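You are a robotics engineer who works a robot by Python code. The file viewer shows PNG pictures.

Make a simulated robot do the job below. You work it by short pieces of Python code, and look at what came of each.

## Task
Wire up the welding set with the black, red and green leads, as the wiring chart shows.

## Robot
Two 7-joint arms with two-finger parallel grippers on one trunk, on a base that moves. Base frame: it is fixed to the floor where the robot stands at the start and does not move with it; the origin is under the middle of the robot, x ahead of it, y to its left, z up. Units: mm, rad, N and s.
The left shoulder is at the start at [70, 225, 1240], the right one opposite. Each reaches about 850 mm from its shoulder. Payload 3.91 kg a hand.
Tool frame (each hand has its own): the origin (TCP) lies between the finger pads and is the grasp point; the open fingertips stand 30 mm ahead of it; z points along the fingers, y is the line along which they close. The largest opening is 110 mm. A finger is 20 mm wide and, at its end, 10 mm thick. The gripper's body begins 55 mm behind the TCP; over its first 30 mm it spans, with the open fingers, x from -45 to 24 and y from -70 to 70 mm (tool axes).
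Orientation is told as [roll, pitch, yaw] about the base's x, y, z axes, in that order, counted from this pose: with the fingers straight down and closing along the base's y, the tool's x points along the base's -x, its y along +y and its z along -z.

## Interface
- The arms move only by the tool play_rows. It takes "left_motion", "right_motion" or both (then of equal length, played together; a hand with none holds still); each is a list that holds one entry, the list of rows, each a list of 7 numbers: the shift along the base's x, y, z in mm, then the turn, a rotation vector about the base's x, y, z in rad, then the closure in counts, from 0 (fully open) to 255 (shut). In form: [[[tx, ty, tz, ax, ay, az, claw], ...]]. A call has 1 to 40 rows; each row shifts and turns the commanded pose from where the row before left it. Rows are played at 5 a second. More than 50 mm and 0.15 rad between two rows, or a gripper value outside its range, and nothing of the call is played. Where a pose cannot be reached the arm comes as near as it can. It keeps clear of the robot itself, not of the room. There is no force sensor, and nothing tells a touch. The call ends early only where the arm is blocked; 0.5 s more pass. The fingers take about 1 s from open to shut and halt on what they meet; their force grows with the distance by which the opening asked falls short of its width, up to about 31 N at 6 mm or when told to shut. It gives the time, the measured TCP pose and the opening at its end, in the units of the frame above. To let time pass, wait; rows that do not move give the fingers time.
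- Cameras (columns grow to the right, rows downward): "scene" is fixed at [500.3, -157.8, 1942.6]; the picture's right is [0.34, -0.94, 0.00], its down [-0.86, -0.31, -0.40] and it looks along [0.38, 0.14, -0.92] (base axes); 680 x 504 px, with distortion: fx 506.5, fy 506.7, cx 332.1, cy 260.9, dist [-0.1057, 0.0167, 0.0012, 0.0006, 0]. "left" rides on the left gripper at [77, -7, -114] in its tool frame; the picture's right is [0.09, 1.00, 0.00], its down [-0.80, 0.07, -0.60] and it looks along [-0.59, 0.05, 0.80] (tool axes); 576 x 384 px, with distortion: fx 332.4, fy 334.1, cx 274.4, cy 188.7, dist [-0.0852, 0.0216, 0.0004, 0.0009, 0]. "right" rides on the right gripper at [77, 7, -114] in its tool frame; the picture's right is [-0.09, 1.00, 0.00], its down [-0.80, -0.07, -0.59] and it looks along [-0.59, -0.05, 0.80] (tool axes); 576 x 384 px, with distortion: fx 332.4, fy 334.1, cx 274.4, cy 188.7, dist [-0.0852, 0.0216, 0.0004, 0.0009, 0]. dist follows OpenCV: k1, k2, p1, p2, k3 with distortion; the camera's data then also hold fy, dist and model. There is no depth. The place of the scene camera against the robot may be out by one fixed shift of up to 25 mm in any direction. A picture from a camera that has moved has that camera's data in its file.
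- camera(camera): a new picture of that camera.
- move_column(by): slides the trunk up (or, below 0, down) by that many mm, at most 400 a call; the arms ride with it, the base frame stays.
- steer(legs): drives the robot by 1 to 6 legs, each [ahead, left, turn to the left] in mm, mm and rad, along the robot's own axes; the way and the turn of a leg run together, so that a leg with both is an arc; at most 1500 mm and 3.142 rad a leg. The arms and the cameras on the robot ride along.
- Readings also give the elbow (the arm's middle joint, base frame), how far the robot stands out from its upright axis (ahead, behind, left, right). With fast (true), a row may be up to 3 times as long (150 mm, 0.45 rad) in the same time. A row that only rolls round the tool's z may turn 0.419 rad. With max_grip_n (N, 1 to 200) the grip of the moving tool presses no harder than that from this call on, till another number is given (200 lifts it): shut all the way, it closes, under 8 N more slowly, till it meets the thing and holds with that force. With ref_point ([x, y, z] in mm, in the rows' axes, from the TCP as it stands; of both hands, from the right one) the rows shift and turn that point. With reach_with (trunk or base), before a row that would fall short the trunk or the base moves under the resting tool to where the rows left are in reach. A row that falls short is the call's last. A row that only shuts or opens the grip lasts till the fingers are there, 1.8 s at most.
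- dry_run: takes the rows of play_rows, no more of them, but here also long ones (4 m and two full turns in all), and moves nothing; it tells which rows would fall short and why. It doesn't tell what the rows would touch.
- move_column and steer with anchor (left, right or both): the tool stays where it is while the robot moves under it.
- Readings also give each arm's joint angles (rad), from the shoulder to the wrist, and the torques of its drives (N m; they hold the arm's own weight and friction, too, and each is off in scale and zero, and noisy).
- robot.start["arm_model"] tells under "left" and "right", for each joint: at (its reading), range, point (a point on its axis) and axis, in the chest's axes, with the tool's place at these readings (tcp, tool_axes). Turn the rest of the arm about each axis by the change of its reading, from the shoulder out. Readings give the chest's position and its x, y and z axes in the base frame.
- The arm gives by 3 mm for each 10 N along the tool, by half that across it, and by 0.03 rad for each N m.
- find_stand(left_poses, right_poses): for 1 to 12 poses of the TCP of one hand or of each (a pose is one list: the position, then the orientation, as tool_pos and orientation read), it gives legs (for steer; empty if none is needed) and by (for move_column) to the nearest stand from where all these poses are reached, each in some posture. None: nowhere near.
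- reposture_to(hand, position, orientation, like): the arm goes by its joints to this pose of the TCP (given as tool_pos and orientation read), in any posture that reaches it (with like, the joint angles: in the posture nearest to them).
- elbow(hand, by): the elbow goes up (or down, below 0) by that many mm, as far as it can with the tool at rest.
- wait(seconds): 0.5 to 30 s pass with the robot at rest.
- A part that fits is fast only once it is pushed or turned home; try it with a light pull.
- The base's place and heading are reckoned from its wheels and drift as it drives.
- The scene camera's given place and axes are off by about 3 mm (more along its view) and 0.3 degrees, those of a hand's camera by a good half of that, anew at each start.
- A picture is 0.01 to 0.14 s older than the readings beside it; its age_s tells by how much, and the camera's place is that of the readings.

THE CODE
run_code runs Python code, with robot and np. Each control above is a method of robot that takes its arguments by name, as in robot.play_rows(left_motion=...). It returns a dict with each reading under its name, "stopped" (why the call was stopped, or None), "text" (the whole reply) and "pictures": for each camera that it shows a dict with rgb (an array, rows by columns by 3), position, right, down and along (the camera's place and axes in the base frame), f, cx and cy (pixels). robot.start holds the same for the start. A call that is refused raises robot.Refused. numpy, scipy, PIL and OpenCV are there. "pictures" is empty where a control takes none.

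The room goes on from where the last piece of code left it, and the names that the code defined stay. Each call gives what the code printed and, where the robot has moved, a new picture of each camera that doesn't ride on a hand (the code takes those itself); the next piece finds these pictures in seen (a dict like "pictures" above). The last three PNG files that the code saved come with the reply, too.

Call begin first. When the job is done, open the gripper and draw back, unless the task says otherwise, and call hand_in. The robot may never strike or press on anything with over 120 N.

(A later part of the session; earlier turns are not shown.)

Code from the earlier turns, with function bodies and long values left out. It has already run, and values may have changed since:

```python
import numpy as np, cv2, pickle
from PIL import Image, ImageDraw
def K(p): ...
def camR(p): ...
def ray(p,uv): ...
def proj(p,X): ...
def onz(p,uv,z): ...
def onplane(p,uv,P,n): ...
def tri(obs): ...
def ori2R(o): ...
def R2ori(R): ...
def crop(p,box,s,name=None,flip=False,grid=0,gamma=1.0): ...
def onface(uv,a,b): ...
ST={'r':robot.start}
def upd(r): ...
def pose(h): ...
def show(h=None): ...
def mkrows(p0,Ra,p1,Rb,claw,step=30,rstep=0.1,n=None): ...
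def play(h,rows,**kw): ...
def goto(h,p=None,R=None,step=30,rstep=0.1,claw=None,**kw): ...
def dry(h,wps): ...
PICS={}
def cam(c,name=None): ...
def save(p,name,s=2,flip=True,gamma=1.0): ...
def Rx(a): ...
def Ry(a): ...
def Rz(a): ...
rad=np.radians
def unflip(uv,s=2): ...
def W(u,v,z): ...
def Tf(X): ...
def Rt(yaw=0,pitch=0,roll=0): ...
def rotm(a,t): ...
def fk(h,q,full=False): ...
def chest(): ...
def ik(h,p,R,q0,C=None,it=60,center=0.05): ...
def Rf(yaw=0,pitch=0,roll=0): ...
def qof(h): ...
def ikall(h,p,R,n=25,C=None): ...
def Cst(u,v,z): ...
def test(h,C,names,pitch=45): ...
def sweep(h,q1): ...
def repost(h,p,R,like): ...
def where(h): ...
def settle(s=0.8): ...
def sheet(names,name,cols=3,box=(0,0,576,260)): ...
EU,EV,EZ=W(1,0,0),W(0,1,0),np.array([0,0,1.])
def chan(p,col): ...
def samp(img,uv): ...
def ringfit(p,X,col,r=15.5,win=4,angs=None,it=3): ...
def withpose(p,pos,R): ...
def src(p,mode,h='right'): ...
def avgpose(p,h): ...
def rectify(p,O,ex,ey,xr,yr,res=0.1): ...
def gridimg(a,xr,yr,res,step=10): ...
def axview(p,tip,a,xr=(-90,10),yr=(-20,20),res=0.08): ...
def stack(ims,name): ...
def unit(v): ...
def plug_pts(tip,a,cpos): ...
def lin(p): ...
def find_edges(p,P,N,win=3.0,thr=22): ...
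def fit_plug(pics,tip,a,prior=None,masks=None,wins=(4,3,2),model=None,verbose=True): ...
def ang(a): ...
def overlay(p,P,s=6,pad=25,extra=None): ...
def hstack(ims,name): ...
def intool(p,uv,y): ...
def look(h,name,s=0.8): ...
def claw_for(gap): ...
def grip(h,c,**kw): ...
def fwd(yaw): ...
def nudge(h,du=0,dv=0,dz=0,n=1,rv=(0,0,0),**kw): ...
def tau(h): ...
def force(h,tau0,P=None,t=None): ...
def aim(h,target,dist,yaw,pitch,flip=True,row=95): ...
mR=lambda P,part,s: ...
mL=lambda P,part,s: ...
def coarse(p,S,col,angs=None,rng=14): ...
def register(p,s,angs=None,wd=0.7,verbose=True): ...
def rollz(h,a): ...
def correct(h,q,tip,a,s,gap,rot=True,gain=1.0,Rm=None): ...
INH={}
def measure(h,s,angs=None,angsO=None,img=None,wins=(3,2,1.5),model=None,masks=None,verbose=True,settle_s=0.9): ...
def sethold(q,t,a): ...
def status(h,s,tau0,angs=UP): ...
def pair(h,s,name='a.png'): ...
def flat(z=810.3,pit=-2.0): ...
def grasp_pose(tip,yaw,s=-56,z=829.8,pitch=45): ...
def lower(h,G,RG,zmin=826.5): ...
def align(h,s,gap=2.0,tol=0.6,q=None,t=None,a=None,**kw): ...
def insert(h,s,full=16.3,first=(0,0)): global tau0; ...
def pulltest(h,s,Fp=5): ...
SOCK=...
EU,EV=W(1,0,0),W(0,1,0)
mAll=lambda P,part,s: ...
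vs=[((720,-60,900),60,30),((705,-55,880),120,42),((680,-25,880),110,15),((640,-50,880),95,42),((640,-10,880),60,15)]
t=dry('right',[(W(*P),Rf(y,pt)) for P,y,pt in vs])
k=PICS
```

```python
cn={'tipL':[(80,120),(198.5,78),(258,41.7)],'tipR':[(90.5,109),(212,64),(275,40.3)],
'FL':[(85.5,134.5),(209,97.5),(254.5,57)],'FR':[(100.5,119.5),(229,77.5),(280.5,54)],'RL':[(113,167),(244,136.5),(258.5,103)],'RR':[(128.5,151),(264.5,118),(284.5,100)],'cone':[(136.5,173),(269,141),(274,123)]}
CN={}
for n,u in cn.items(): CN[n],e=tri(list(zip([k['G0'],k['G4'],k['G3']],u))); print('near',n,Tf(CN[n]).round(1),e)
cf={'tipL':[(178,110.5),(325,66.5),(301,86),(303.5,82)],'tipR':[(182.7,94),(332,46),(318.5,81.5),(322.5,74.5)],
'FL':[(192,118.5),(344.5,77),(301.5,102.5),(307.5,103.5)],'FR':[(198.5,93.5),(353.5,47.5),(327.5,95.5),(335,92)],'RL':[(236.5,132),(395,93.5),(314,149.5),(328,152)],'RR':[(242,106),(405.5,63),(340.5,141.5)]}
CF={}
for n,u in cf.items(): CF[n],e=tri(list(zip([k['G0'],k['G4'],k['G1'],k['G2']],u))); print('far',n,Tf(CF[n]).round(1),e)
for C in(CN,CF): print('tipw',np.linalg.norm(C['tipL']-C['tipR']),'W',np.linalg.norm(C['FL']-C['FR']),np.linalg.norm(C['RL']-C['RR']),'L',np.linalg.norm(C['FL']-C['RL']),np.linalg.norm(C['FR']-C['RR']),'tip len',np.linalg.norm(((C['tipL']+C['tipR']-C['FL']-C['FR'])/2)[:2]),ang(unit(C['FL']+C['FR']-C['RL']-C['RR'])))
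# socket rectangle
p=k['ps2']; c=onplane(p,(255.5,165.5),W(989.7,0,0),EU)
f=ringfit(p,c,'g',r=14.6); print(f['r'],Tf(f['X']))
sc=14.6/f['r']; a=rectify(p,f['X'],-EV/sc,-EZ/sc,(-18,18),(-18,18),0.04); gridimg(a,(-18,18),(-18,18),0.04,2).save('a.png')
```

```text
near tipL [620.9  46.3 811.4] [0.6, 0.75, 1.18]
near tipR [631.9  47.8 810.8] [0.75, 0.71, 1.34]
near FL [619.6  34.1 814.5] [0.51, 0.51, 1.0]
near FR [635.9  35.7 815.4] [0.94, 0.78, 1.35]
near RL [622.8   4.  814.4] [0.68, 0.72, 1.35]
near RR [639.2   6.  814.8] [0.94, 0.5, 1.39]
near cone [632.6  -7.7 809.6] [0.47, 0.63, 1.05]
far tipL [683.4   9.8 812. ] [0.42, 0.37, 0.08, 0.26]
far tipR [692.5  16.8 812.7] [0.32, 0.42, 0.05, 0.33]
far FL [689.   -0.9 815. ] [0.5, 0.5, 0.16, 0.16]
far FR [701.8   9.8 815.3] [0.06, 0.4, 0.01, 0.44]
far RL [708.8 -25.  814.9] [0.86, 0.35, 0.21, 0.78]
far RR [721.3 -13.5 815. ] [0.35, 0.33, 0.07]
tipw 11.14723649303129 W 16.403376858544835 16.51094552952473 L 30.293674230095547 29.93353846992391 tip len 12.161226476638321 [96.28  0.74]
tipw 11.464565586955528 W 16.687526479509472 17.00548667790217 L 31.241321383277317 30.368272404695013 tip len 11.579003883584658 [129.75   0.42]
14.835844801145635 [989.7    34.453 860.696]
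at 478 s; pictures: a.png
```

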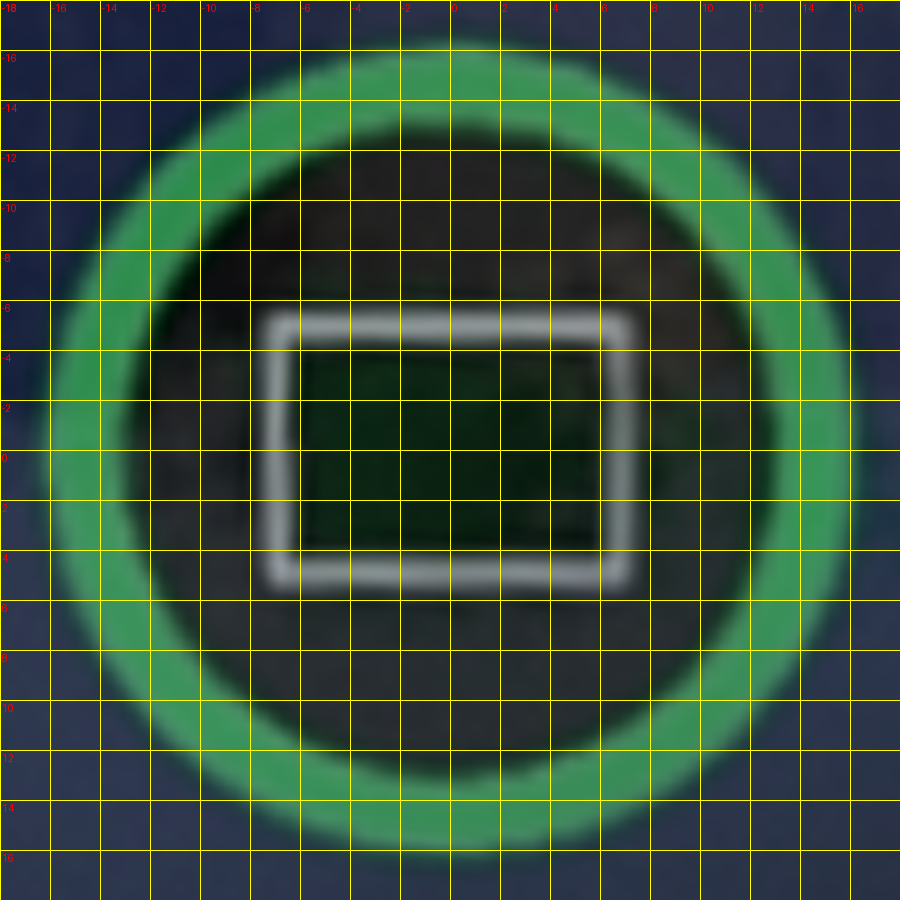

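```python
from scipy.spatial import ConvexHull
GD=dict(bw=9.0,bh=7.2,s0=-13.5,s1=-45.0,r=1.5,tw=6.0,th=4.0,ch=2.0,cw=0.8)
def gverts():
    g=GD; B=[];T=[]
    dirs=[unit(d) for d in [(1,0,0),(0,1,0),(0,0,1),(1,1,0),(1,0,1),(0,1,1),(1,1,1)]]
    for sy in(1,-1):
        for sz in(1,-1):
            for sx,s in((1,g['s0']-g['r']),(-1,g['s1']+g['r'])):
                for d in dirs: B.append(np.array([s,sy*(g['bw']-g['r']),sz*(g['bh']-g['r'])])+g['r']*d*[sx,sy,sz])
            T+=[[g['s0'],sy*g['tw'],sz*g['th']],[-g['ch'],sy*g['tw'],sz*g['th']],[0,sy*(g['tw']-g['cw']),sz*(g['th']-g['ch'])]]
    th=np.radians(np.arange(0,360,15.)); C=[[s,r*np.cos(t),r*np.sin(t)] for s,r in((g['s1'],5.2),(g['s1']-12,3.3)) for t in th]
    return [np.array(B),np.array(T,float),np.array(C)]
def green_pts(tip,a,cpos):
    y=unit(np.cross(EZ,a));z=np.cross(a,y);M=np.array([a,y,z]); vw=unit(tip-25*a-cpos); e1=unit(np.cross(vw,a if abs(vw@a)<0.95 else EZ));e2=np.cross(vw,e1)
    def pr(X): D=X-cpos; return np.c_[D@e1,D@e2]/(D@vw)[:,None]*np.linalg.norm(tip-cpos)
    V=[tip+v@M for v in gverts()]; H=[ConvexHull(pr(v)) for v in V]; P=[];N=[];part=[]
    for j,(v,h) in enumerate(zip(V,H)):
        ids=h.vertices; q=pr(v)
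        for i0,i1 in zip(ids,np.roll(ids,-1)):
            d=q[i1]-q[i0];L=np.linalg.norm(d)
            if L<3: continue
            n2=np.array([d[1],-d[0]])/L; m=max(1,int((L-1.5)/1.3))
            for t in np.linspace(1.0/L,1-1.0/L,m):
                X=v[i0]+t*(v[i1]-v[i0]); x2=pr(X[None])[0]
                if any((H[o].equations@np.r_[x2,1]).max()<1.2 for o in range(3) if o!=j): continue
                if j==2 and abs(unit(v[i1]-v[i0])@a)<0.7: continue
                P.append(X);N.append(n2[0]*e1+n2[1]*e2);part.append([0,1,2][j] if not(j==1 and abs(unit(v[i1]-v[i0])@a)<0.7) else 3)
    return np.array(P),np.array(N),np.array(part)
def ginit(C):
    a=unit((C['FL']+C['FR']-C['RL']-C['RR'])*[1,1,0]); t=(C['tipL']+C['tipR'])/2+1.5*a; t[2]=808; return t,a
tN,aN=ginit(CN);tF,aF=ginit(CF)
ims=[]
for (t,a,ns) in((tN,aN,['G0','G3','G4']),(tF,aF,['G0','G1','G4'])):
    row=[]
    for n in ns:
        t2,a2=fit_plug([k[n]],t,a,model=green_pts,prior=flat(808,0),wins=(3,2,2)); print(n,Tf(t2),ang(a2))
        row.append(overlay(k[n],green_pts(t2,a2,k[n]['position'])[0],s=6,pad=12))
    hstack(row,'tmp.png'); ims.append(Image.open('tmp.png').copy())
stack(ims,'a.png')
```

```text
n 76 med|r| 0.27 bias by part [-0.22, 0.34, 0.03, 0.89]
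G0 [625.948  48.496 807.999] [95.73 -0.05]
  n 71 med|r| 0.56 bias by part [0.73, 0.69, 0.21, 0.08]
G3 [627.235  46.892 807.959] [96.46  0.03]
  n 67 med|r| 0.15 bias by part [-0.14, 0.16, -0.13, -0.02]
G4 [625.985  47.749 808.016] [96.12 -0.02]
  n 71 med|r| 0.41 bias by part [0.87, 0.19, -0.08, -0.03]
G0 [687.157  13.761 807.973] [130.01   0.03]
  n 68 med|r| 0.39 bias by part [1.12, 0.06, -0.15, 0.0]
G1 [687.33   14.142 807.972] [129.92   0.03]
  n 64 med|r| 0.15 bias by part [0.14, 0.28, 0.03, 0.02]
G4 [688.273  13.249 807.976] [129.75   0.02]
at 478 s; pictures: tmp.png, a.png
```

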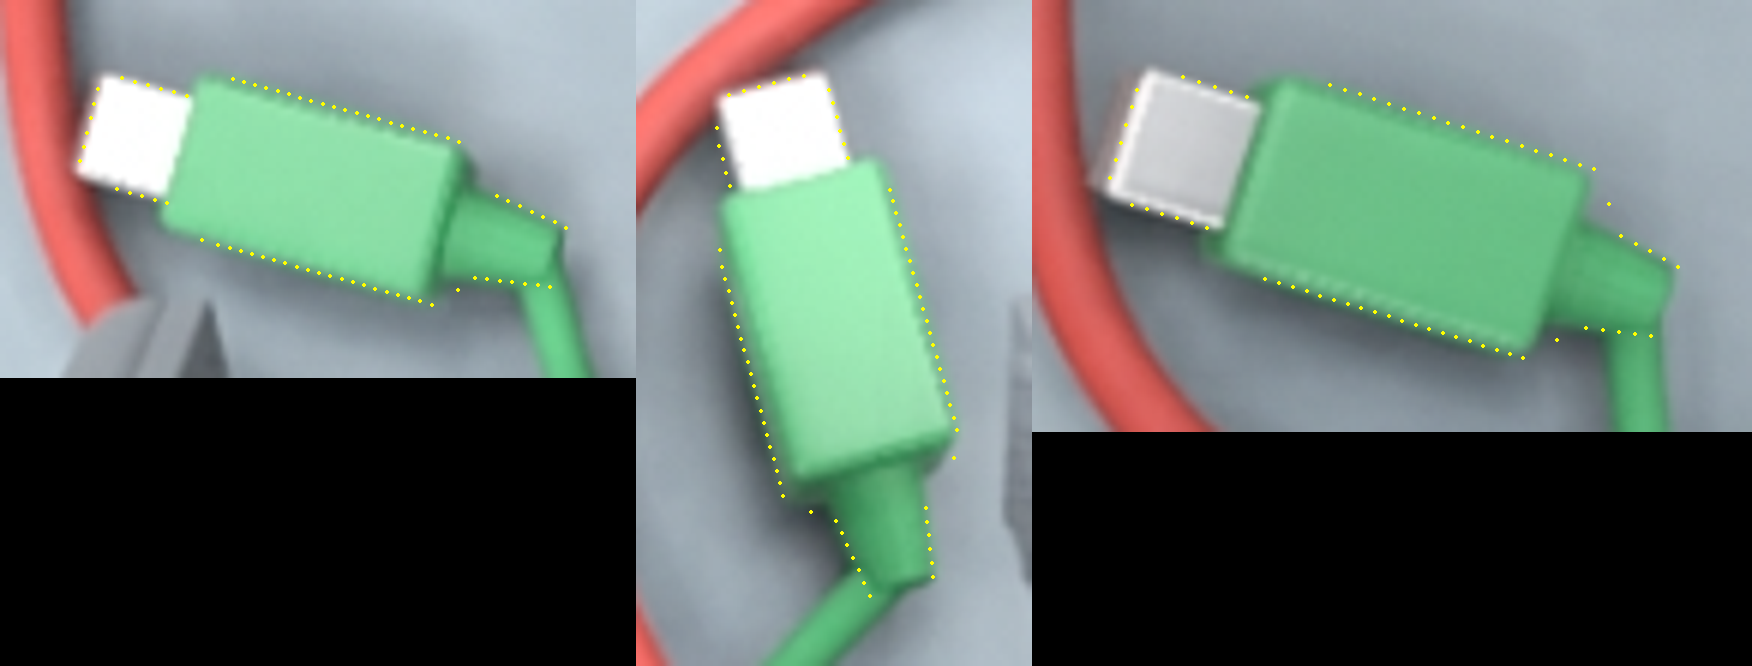

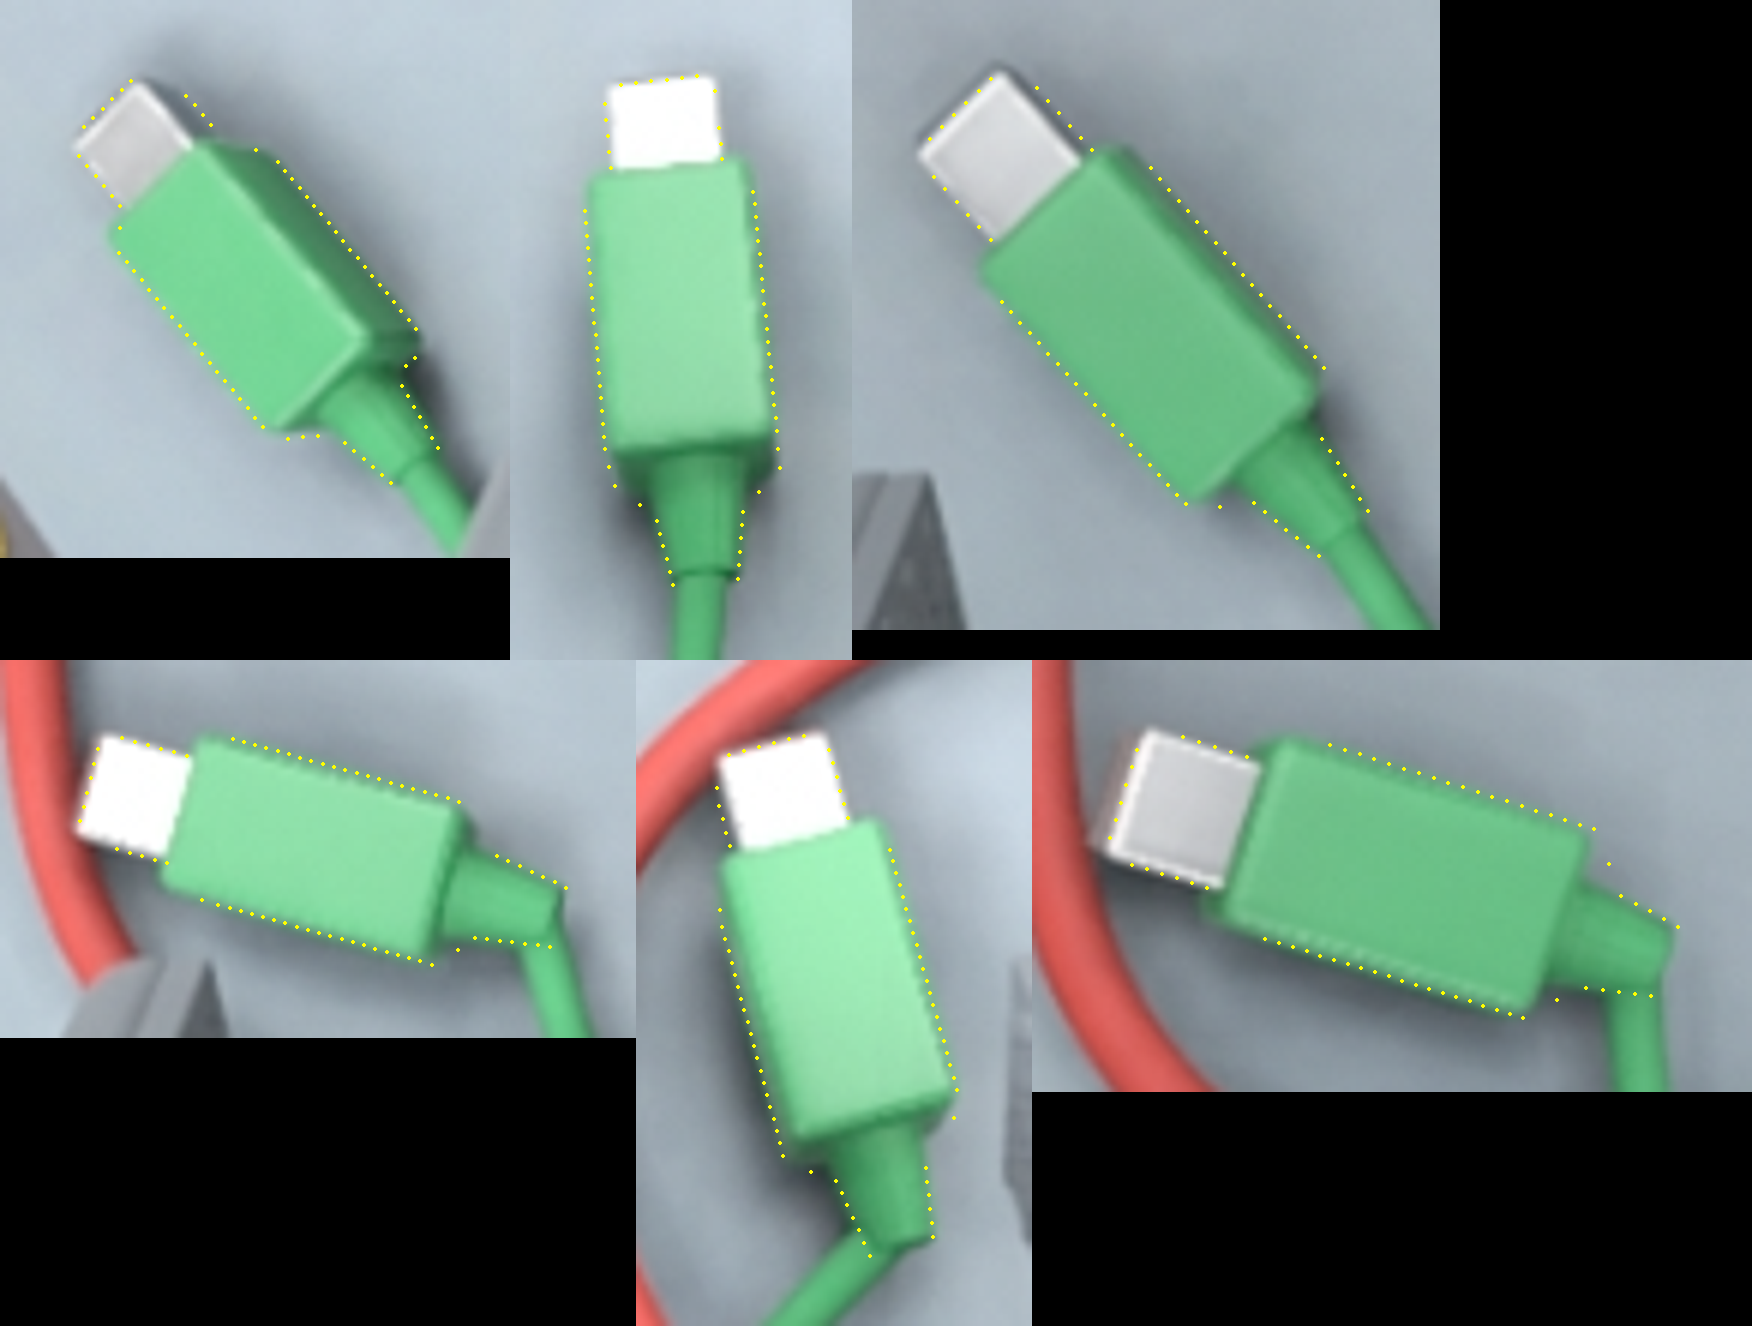

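```python
GD.update(bw=8.6,s0=-14.0,s1=-44.3)
from scipy.ndimage import distance_transform_edt
def redmask(p):
    a=p['rgb'].astype(float); return (a[...,0]>a[...,1]+45)&(a[...,0]>a[...,2]+45)
DT={n:distance_transform_edt(redmask(k[n])) for n in ['G0','G1','G2','G3','G4']}
p=k['G1']; m=redmask(p)
for x in range(300,576,25):
    ys=np.where(m[:100,x])[0]
    if len(ys)==0: continue
    uv=(x,ys.mean()); best=[]
    for z in np.arange(800,850,0.5):
        X=onz(p,uv,z); sc=0;c=0
        for n in ['G0','G2','G3','G4']:
            u=proj(k[n],X)
            if 0<=u[0,0]<575 and 0<=u[0,1]<200: sc+=samp(DT[n],u)[0];c+=1
        best.append((sc,z,c))
    b=max(best); print(x,Tf(onz(p,uv,b[1])).round(1),b)
s=cam('scene'); sc=dict(s); sc['position']=np.array(s['position'])+W(-17,-3,8)
```

```text
300 [680.5  14.6 806. ] (np.float64(21.63066049010848), np.float64(806.0), 4)
325 [690.4  32.4 807. ] (np.float64(22.784166674732795), np.float64(807.0), 4)
350 [701.6  47.4 807.5] (np.float64(17.75876003095866), np.float64(807.5), 3)
375 [713.5  61.  808.5] (np.float64(18.125723027768032), np.float64(808.5), 3)
400 [725.6  64.7 821.5] (np.float64(9.993757311378278), np.float64(821.5), 3)
425 [735.1  55.1 849.5] (np.float64(0.0), np.float64(849.5), 1)
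450 [746.1  63.7 849.5] (np.float64(0.0), np.float64(849.5), 1)
475 [757.3  72.3 849.5] (0, np.float64(849.5), 0)
500 [768.9  79.9 849.5] (0, np.float64(849.5), 0)
525 [780.6  87.3 849.5] (0, np.float64(849.5), 0)
550 [792.5  94.4 849.5] (0, np.float64(849.5), 0)
575 [804.6 100.8 849.5] (0, np.float64(849.5), 0)
at 478 s; pictures: none, as the robot has not moved
```

```python
goto('right',W(720,-190,950),Rf(80,40))
def pinch_pose(C,yaw,pitch,clear=1.5):
    R=Rf(yaw,pitch); low=28.5*np.cos(rad(pitch))+9*np.sin(rad(pitch)); f=28.5*np.sin(rad(pitch))-4*np.cos(rad(pitch))
    P=C-f*fwd(yaw); P[2]=801+clear+low; return P,R
for pt in (15,25,35):
    G,RG=pinch_pose(W(708,55,808),49,pt)
    print(pt,Tf(G),dry('left',[(W(740,130,930),Rf(20,pt)),(G+[0,0,50],RG),(G,RG),(G+[0,0,80],RG),(W(830,160,925),RG)])[:150])
```

```text
15 [705.696  52.349 832.358] every row is in reach
25 [702.476  48.646 832.133] every row is in reach
35 [699.425  45.136 831.008] every row is in reach
at 480 s; pictures: scene
```

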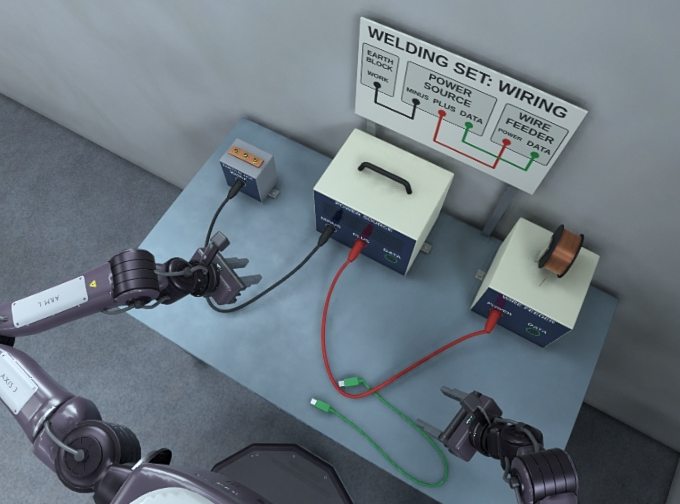

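```python
grip('left',claw_for(24))
G,RG=pinch_pose(W(709,56,808),49,15)
goto('left',W(740,130,930),Rf(20,20)); goto('left',G+[0,0,30],RG); p=look('left','c0'); save(p,'a.png',flip=False); show('left')
m=redmask(p)
for y in (110,130,150,170,190):
    xs=np.where(m[y,:400])[0]
    if len(xs): X=onz(p,(xs.mean(),y),808); print(y,Tf(X).round(1),(RG.T@(X-G)).round(1))
```

```text
gap 23.8
left [708.4, -61.3, 861.6] [-0.001, 0.263, -2.45] gap 23.8 q [1.957, 0.101, -2.084, 1.874, -1.239, 0.089, 0.984] elbow [671.2, 145.0, 1261.2]
t 486.0 base [286.6, -33.7, -0.155] chest [289.8, -36.6, 1155.8] out [483.0, 265.0, 307.0, 587.0]
110 [719.5  65.9 808. ] [11.   1.5 28.2]
130 [711.6  58.2 808. ] [ 0.3  0.5 25.3]
150 [703.8  49.8 808. ] [-10.7   0.1  22.3]
170 [696.3  40.6 808. ] [-22.2   0.5  19.3]
190 [689.2  30.5 808. ] [-34.    1.8  16.1]
at 486 s; pictures: scene, a.png
```

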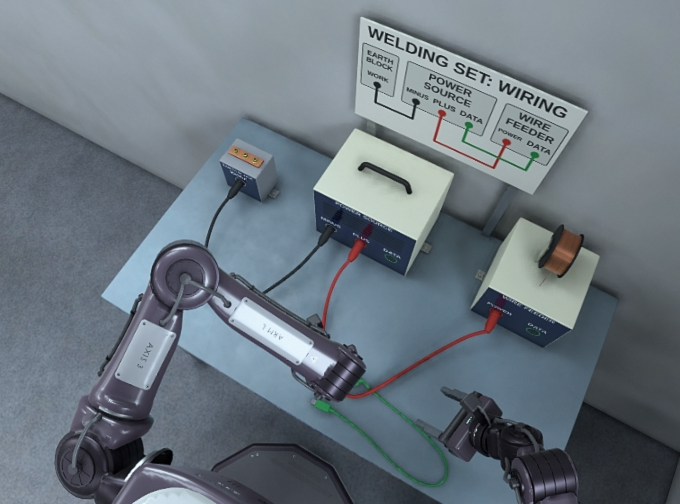

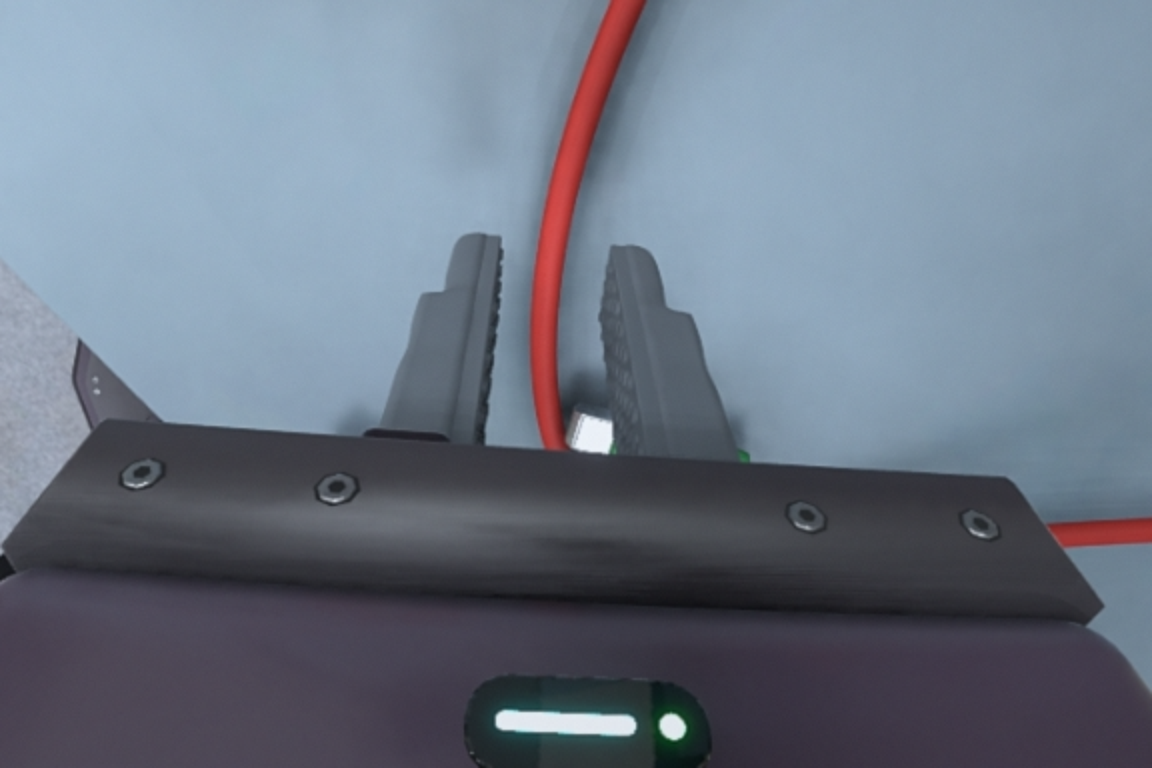

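```python
lower('left',G+[0,0,1],RG,zmin=831.5)
grip('left',255,max_grip_n=12); t0=tau('left')
nudge('left',0,0,45,n=6); p=look('left','c1'); save(p,'a.png',flip=False); print(force('left',t0),ST['r']['left_finger_gap'])
```

```text
z 834.4 F [0.3 0.1 0.2]
  z 834.7 F [0.4 0.3 0. ]
  z 832.8 F [0.3 0.2 0.1]
  z 832.8 F [ 0.3  0.2 -0. ]
  z 832.8 F [ 0.5 -0.   2.5]
(array([707.8,  53.5, 832.8]), array([48.61, 14.73, -0.06])) [0.1 0.3 0.4]
gap 7.2
[-2.7  0.8  2.2] 7.2
at 501 s; pictures: scene, a.png
```

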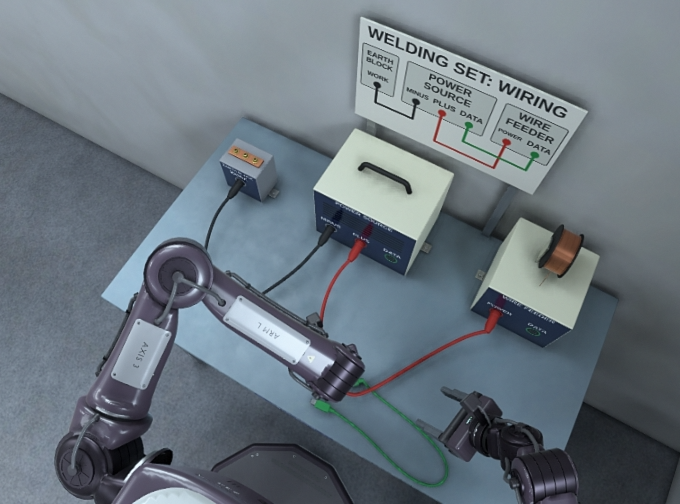

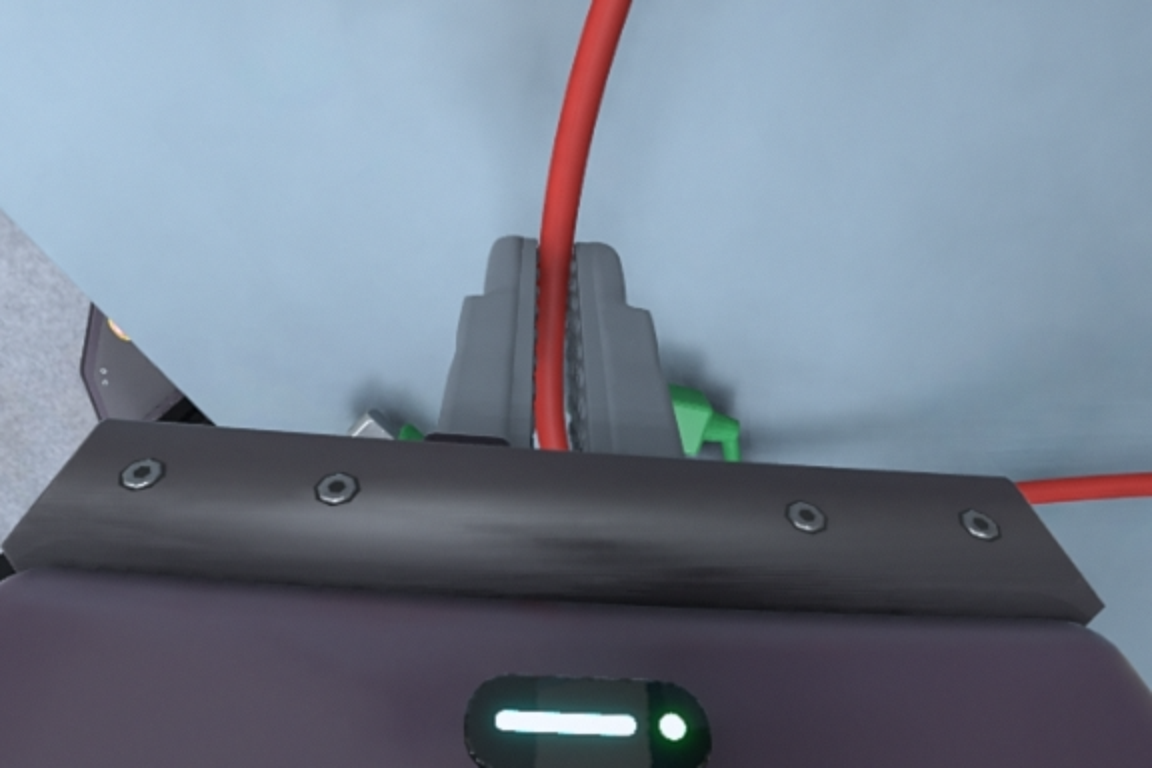

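```python
nudge('left',5,5,30,n=4)
R2=Rf(60,15)
wp=[(W(770,120,912),Rf(55,15)),(W(825,165,915),R2)]
print(dry('left',wp))
for a,b in wp: goto('left',a,b,step=10,rstep=0.05)
print(ST['r']['left_finger_gap'])
goto('right',W(735,-60,930),Rf(100,45)); p=look('right','c2'); save(p,'a.png',flip=False); show()
```

```text
every row is in reach
7.2
left [839.9, 27.6, 916.1] [0.001, 0.266, -2.261] gap 7.2 q [2.096, 0.286, -2.264, 1.627, -1.203, 0.269, 0.695] elbow [657.2, 204.0, 1293.1]
right [715.3, -178.0, 928.9] [-0.008, 0.785, -1.566] gap 69.7 q [1.548, 0.953, -1.637, 1.894, -0.902, 0.501, -2.227] elbow [471.2, -529.5, 1151.9]
t 507.8 base [286.6, -33.7, -0.155] chest [290.4, -36.3, 1155.4] out [589.0, 265.0, 369.0, 528.0]
at 508 s; pictures: scene, a.png
```

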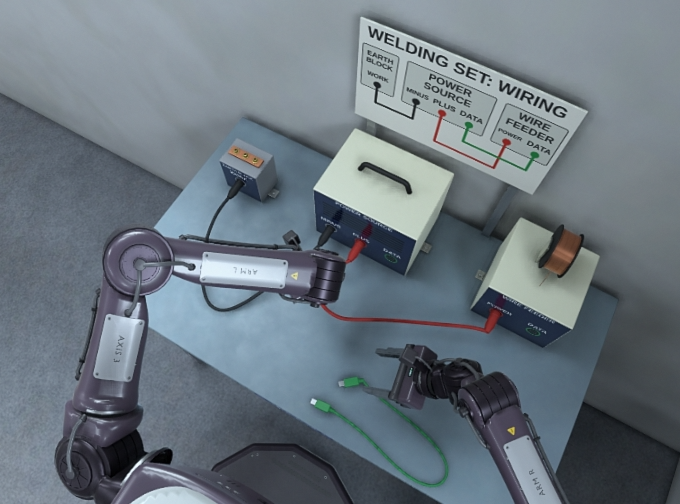

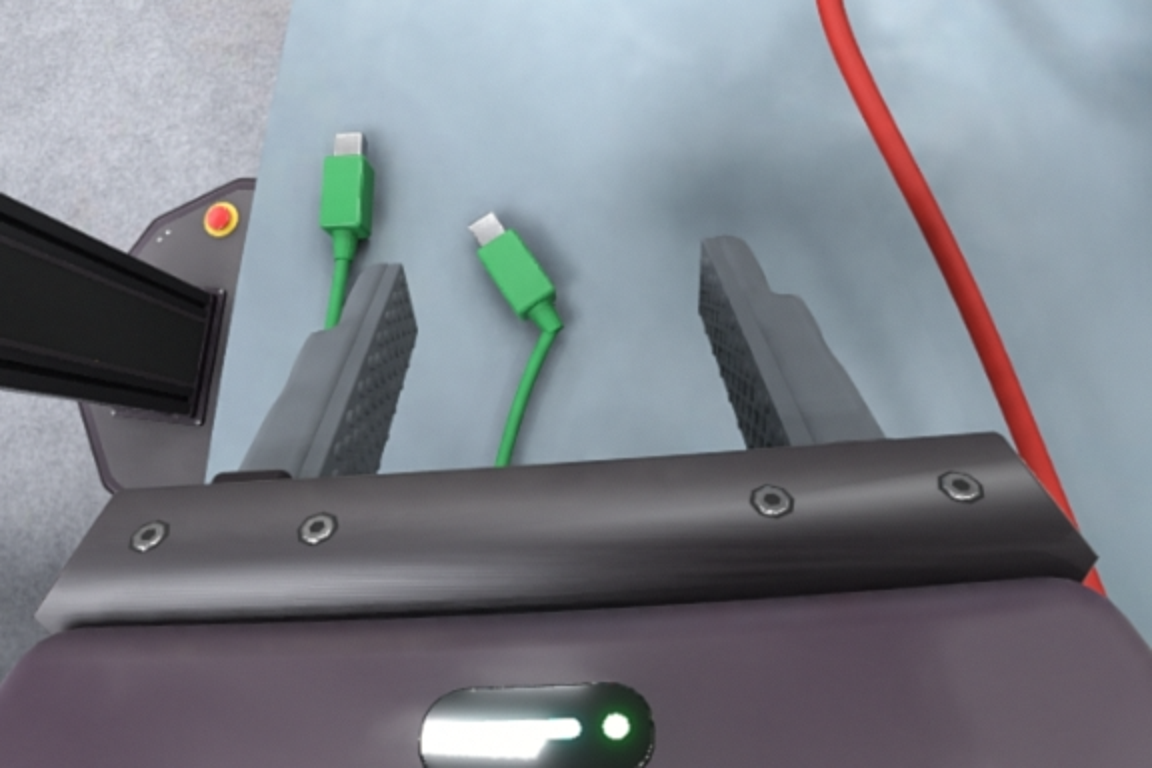

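```python
grip('right',claw_for(30))
tF=W(687.5,13.8,808); aF=fwd(130)
G,RG=grasp_pose(tF,130,s=-47.5)
t=dry('right',[(G+[0,0,40],RG),(G,RG),(G+[0,0,70],RG),(W(720,-160,900),Rf(80,45)),(W(830,-290,900),Rf(25,45)),(W(920,-303,880),Rf(0,45)),(W(960,-303,880),Rf(0,45))]); print(t)
if 'short' not in t:
    goto('right',G+[0,0,35],RG); p=look('right','h0')
    t_,a_=fit_plug([p],tF,aF,model=green_pts,prior=flat(808,0),wins=(5,3,2),masks=[lambda P,part,s:s>-44]); print(Tf(t_),ang(a_))
    G,RG=grasp_pose(t_,ang(a_)[0],s=-47.5)
    lower('right',G,RG,zmin=825); p=look('right','h1'); save(p,'a.png',flip=False)
    t1,a1=fit_plug([p],t_,a_,model=green_pts,prior=flat(808,0),wins=(3,2,2)); print(Tf(t1),ang(a1),'in tool',p['R'].T@(t1-p['tcp']),p['R'].T@a1)
    overlay(p,green_pts(t1,a1,p['position'])[0],s=7).save('b.png')
```

```text
gap 30.5
every row is in reach
  n 53 med|r| 0.23 bias by part [-0.15, 0.21, None, -0.0]
[688.289  13.5   808.004] [129.73  -0.01]
  z 830.9 F [0.1 0.3 0.2]
  z 829.8 F [-0.1  0.7 -0.1]
  z 829.1 F [0.1 0.4 0.1]
  z 828.8 F [-0.5 -0.9  2.2]
(array([719.4, -21.2, 830.5]), array([129.52,  45.15,   0.28])) [ 0.1  0.5 -0.1]
  n 72 med|r| 0.46 bias by part [-0.24, -0.08, -0.49, -0.11]
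[688.158  13.855 808.029] [130.61  -0.02] in tool [17.517 -0.942 48.828] [ 0.704 -0.019  0.71 ]
at 522 s; pictures: scene, a.png, b.png
```

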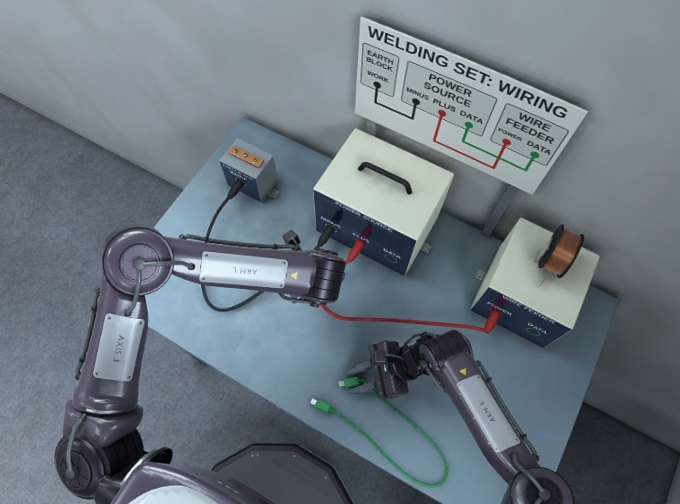

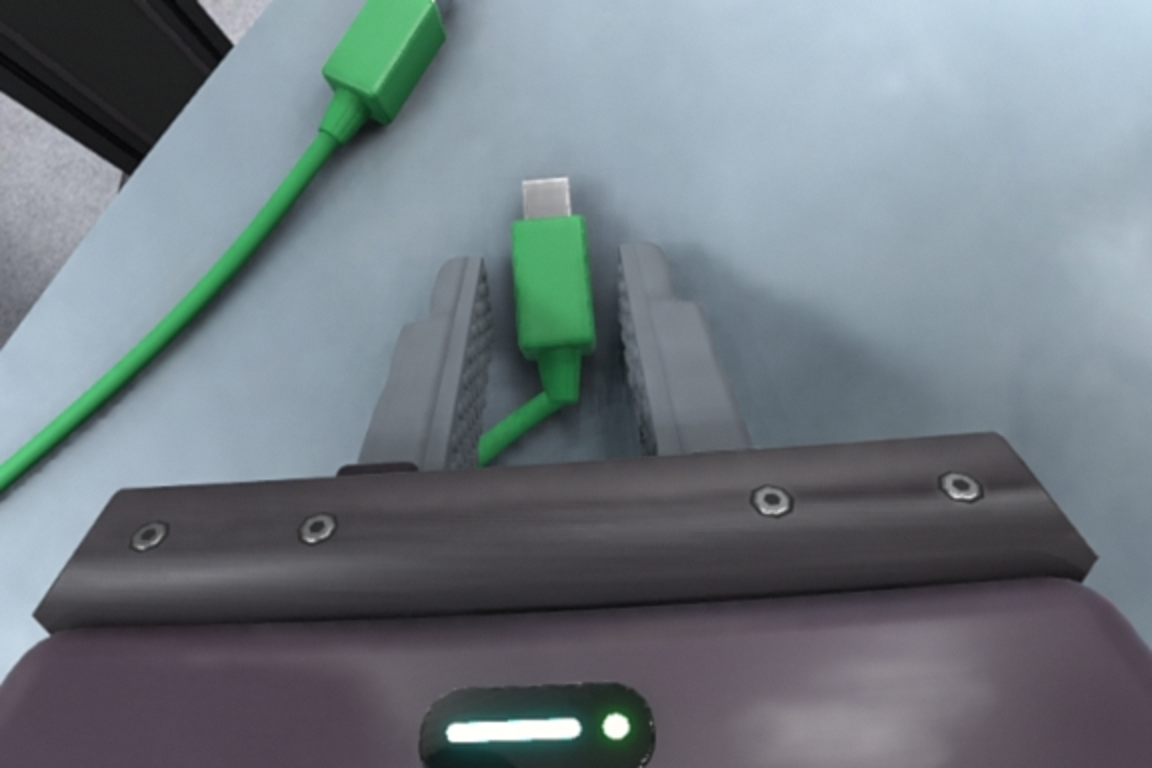

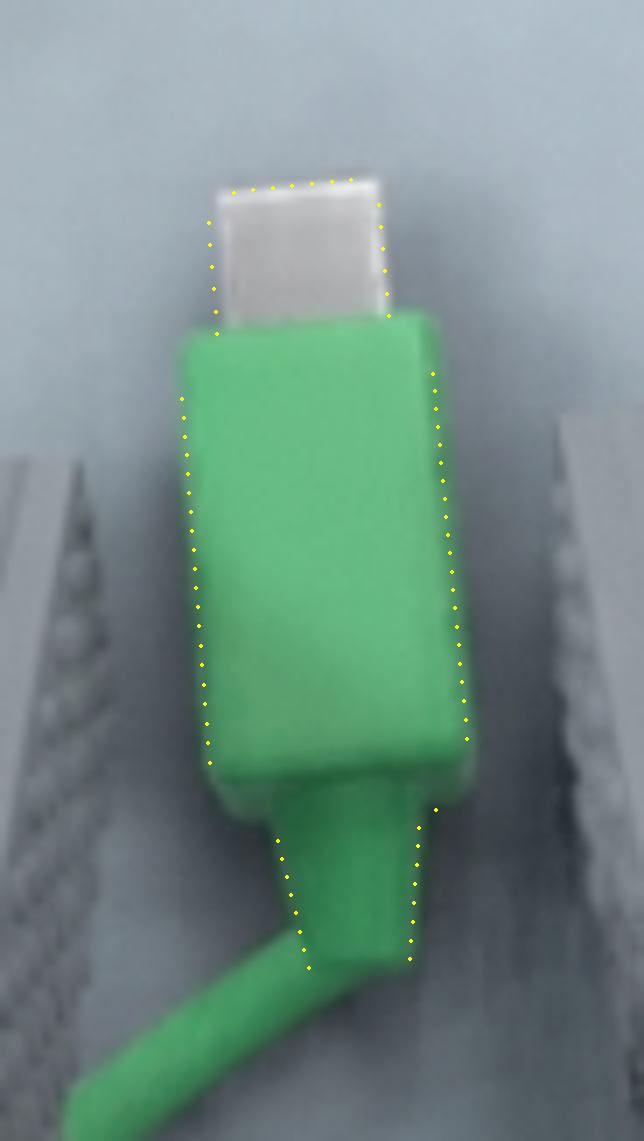

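```python
nudge('right',dz=-0.8); settle(0.5)
grip('right',255,max_grip_n=200); p=look('right','h3')
t3,a3=fit_plug([p],t1,a1,model=green_pts,prior=flat(808,0),wins=(3,2,2),masks=[lambda P,part,s:(part!=0)|(s>-20)]); print(Tf(t3),ang(a3)); sethold(p,t3,a3)
save(p,'a.png',flip=False)
nudge('right',0,0,60,n=6)
goto('right',W(770,-110,925),Rf(95,45),step=12,rstep=0.06)
goto('right',W(850,-250,920),Rf(40,45),step=12,rstep=0.06)
goto('right',W(880,-303,900),Rf(0,45),step=12,rstep=0.06)
p=look('right','i0'); save(p,'b.png',flip=False); show()
```

```text
gap 17.3
  n 35 med|r| 0.18 bias by part [0.6, 0.23, -0.12, 0.03]
[688.134  13.238 807.998] [130.59   0.  ]
in hand {'t': array([18.584, -0.737, 48.47 ]), 'a': array([ 0.71 , -0.019,  0.704])}
left [839.9, 27.5, 916.1] [0.001, 0.266, -2.261] gap 7.2 q [2.1, 0.283, -2.274, 1.627, -1.19, 0.272, 0.7] elbow [655.7, 205.8, 1293.4]
right [818.9, -442.6, 901.8] [0.006, 0.784, 2.988] gap 17.3 q [1.403, 1.258, -1.587, 1.895, -0.709, -0.513, -1.175] elbow [380.5, -561.5, 1139.8]
t 536.2 base [286.6, -33.7, -0.155] chest [290.7, -37.1, 1157.0] out [619.0, 265.0, 367.0, 573.0]
at 536 s; pictures: scene, a.png, b.png
```

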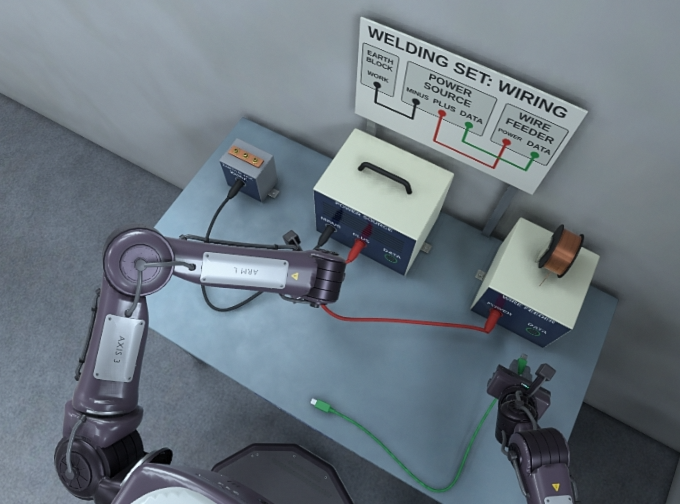

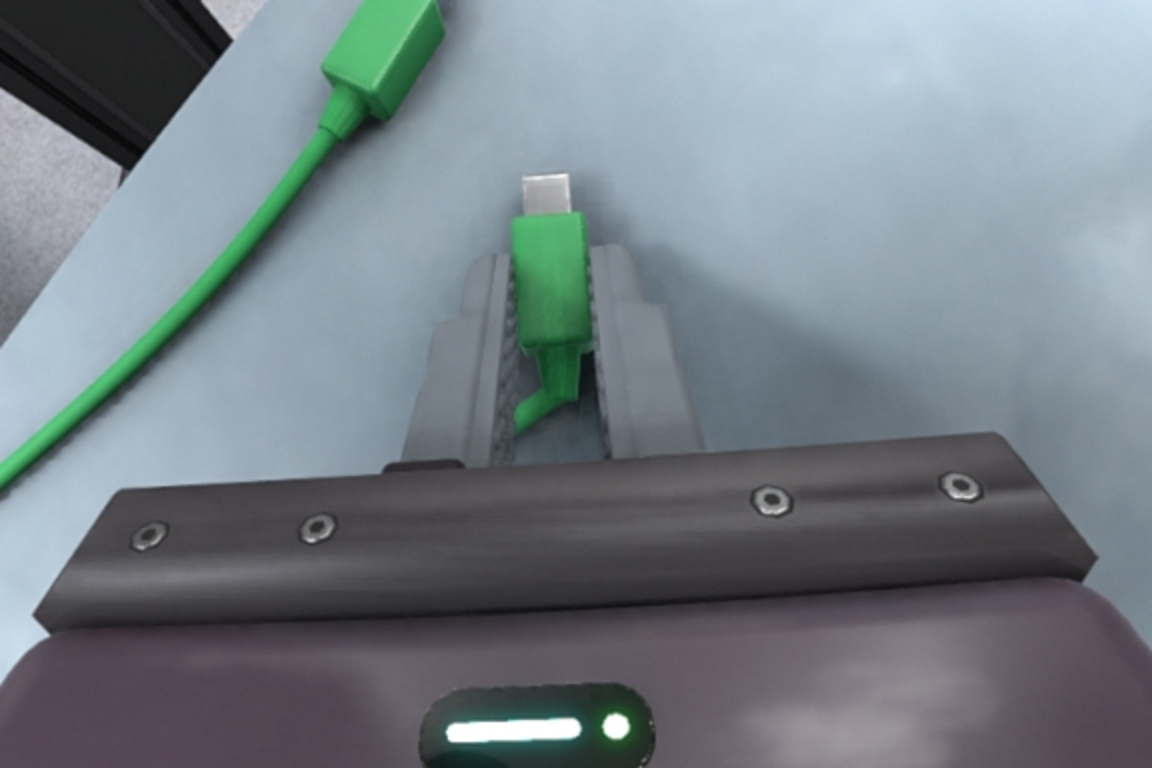

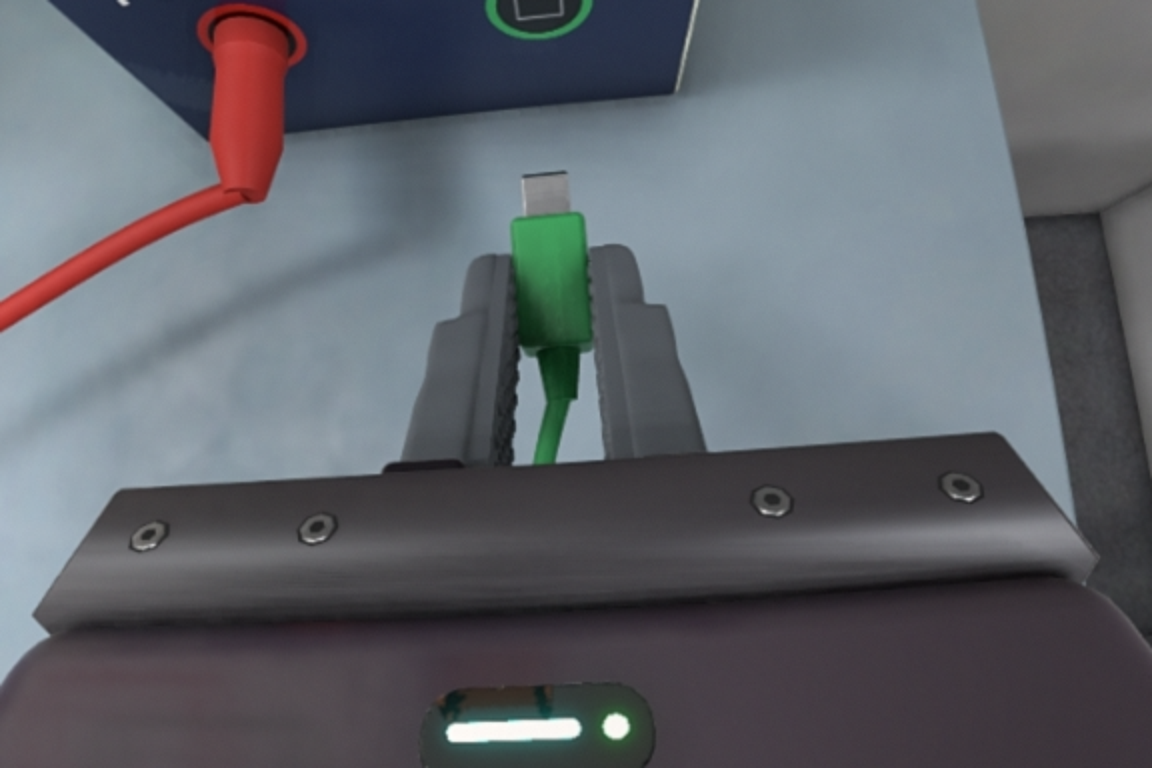

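```python
wp=[(W(770,110,900),Rf(55,15)),(W(725,65,870),Rf(49,15)),(W(722,62,836),Rf(49,15))]
print(dry('left',wp))
for a,b in wp: goto('left',a,b,step=10,rstep=0.05)
grip('left',claw_for(26),max_grip_n=200); nudge('left',0,0,60,n=5)
goto('left',W(800,60,970),Rf(-30,45)); 
grip('left',250)
goto('left',W(830,0,980),Rf(-55,55))
print(rollz('left',-np.pi)); show()
P,R=aim('left',SOCK['DATA2']-10*EU,280,-60,56,flip=False,row=85); print(Tf(P))
print(dry('left',[(P+W(-30,50,20),R),(P,R)]))
```

```text
every row is in reach
gap 26.3
gap 2.5
True
left [819.0, -136.1, 981.0] [0.007, -0.954, -1.124] gap 2.5 q [1.515, 0.787, -1.583, 1.951, -0.583, -0.204, 1.637] elbow [646.5, 334.1, 1145.9]
right [818.8, -443.3, 900.5] [0.007, 0.781, 2.988] gap 17.3 q [1.419, 1.257, -1.611, 1.894, -0.698, -0.51, -1.173] elbow [385.3, -560.6, 1140.9]
t 552.1 base [286.6, -33.6, -0.155] chest [289.1, -36.5, 1159.4] out [619.0, 265.0, 486.0, 573.0]
[ 922.453 -183.909  929.842]
every row is in reach
at 552 s; pictures: scene
```

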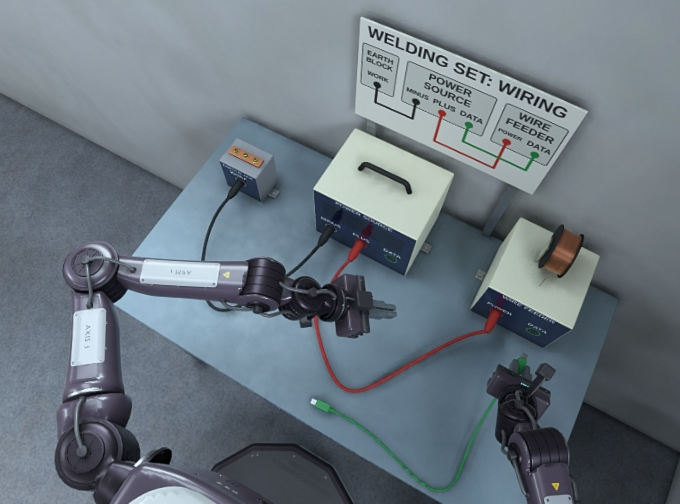

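```python
p=look('right','i0')
A=onz(p,(104.5,70.5),801.3);B=onz(p,(338,46),801.3); print('face line',Tf(A),Tf(B),np.degrees(np.arctan2(*(Tf(A-B)[:2]))))
R=Rf(0,45); P=SOCK['DATA2']-27*EU-R@INH['t']; goto('right',P,R,step=10)
p=look('right','i0'); q=register(p,'DATA2'); sh=q['position']-p['position']; print(Tf(q['tcp']+q['R']@INH['t']-SOCK['DATA2']))
for s_ in SOCK: SOCK[s_]=SOCK[s_]-sh*[1,1,0]
P,R=aim('left',SOCK['DATA2']-10*EU,298,-60,56,flip=False,row=85); print(Tf(P))
for a,b in [(P+W(-30,50,20),R),(P,R)]: goto('left',a,b)
pl=look('left','mo'); save(pl,'a.png'); pr=look('right','mh',0); save(pr,'b.png',flip=False); show()
```

```text
face line [ 992.384 -165.363  801.3  ] [ 994.69  -351.668  801.3  ] -0.7092324586481242
  reg right shift [-1.03  0.2   0.18] ring dist - read 1.02 n 72 rms 0.10
[-28.363   0.336  -1.015]
[ 914.786 -169.044  934.454]
left [872.9, -316.3, 933.8] [0.002, -0.976, -1.215] gap 2.5 q [1.457, 0.159, -1.635, 1.243, -0.475, -0.072, 1.518] elbow [686.9, 152.9, 1121.2]
right [856.6, -450.4, 878.2] [-0.005, 0.786, 2.972] gap 17.3 q [1.391, 1.148, -1.613, 1.737, -0.648, -0.482, -1.21] elbow [411.3, -548.0, 1128.8]
t 559.2 base [286.6, -33.6, -0.155] chest [291.3, -37.3, 1153.1] out [657.0, 265.0, 319.0, 560.0]
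at 559 s; pictures: scene, a.png, b.png
```

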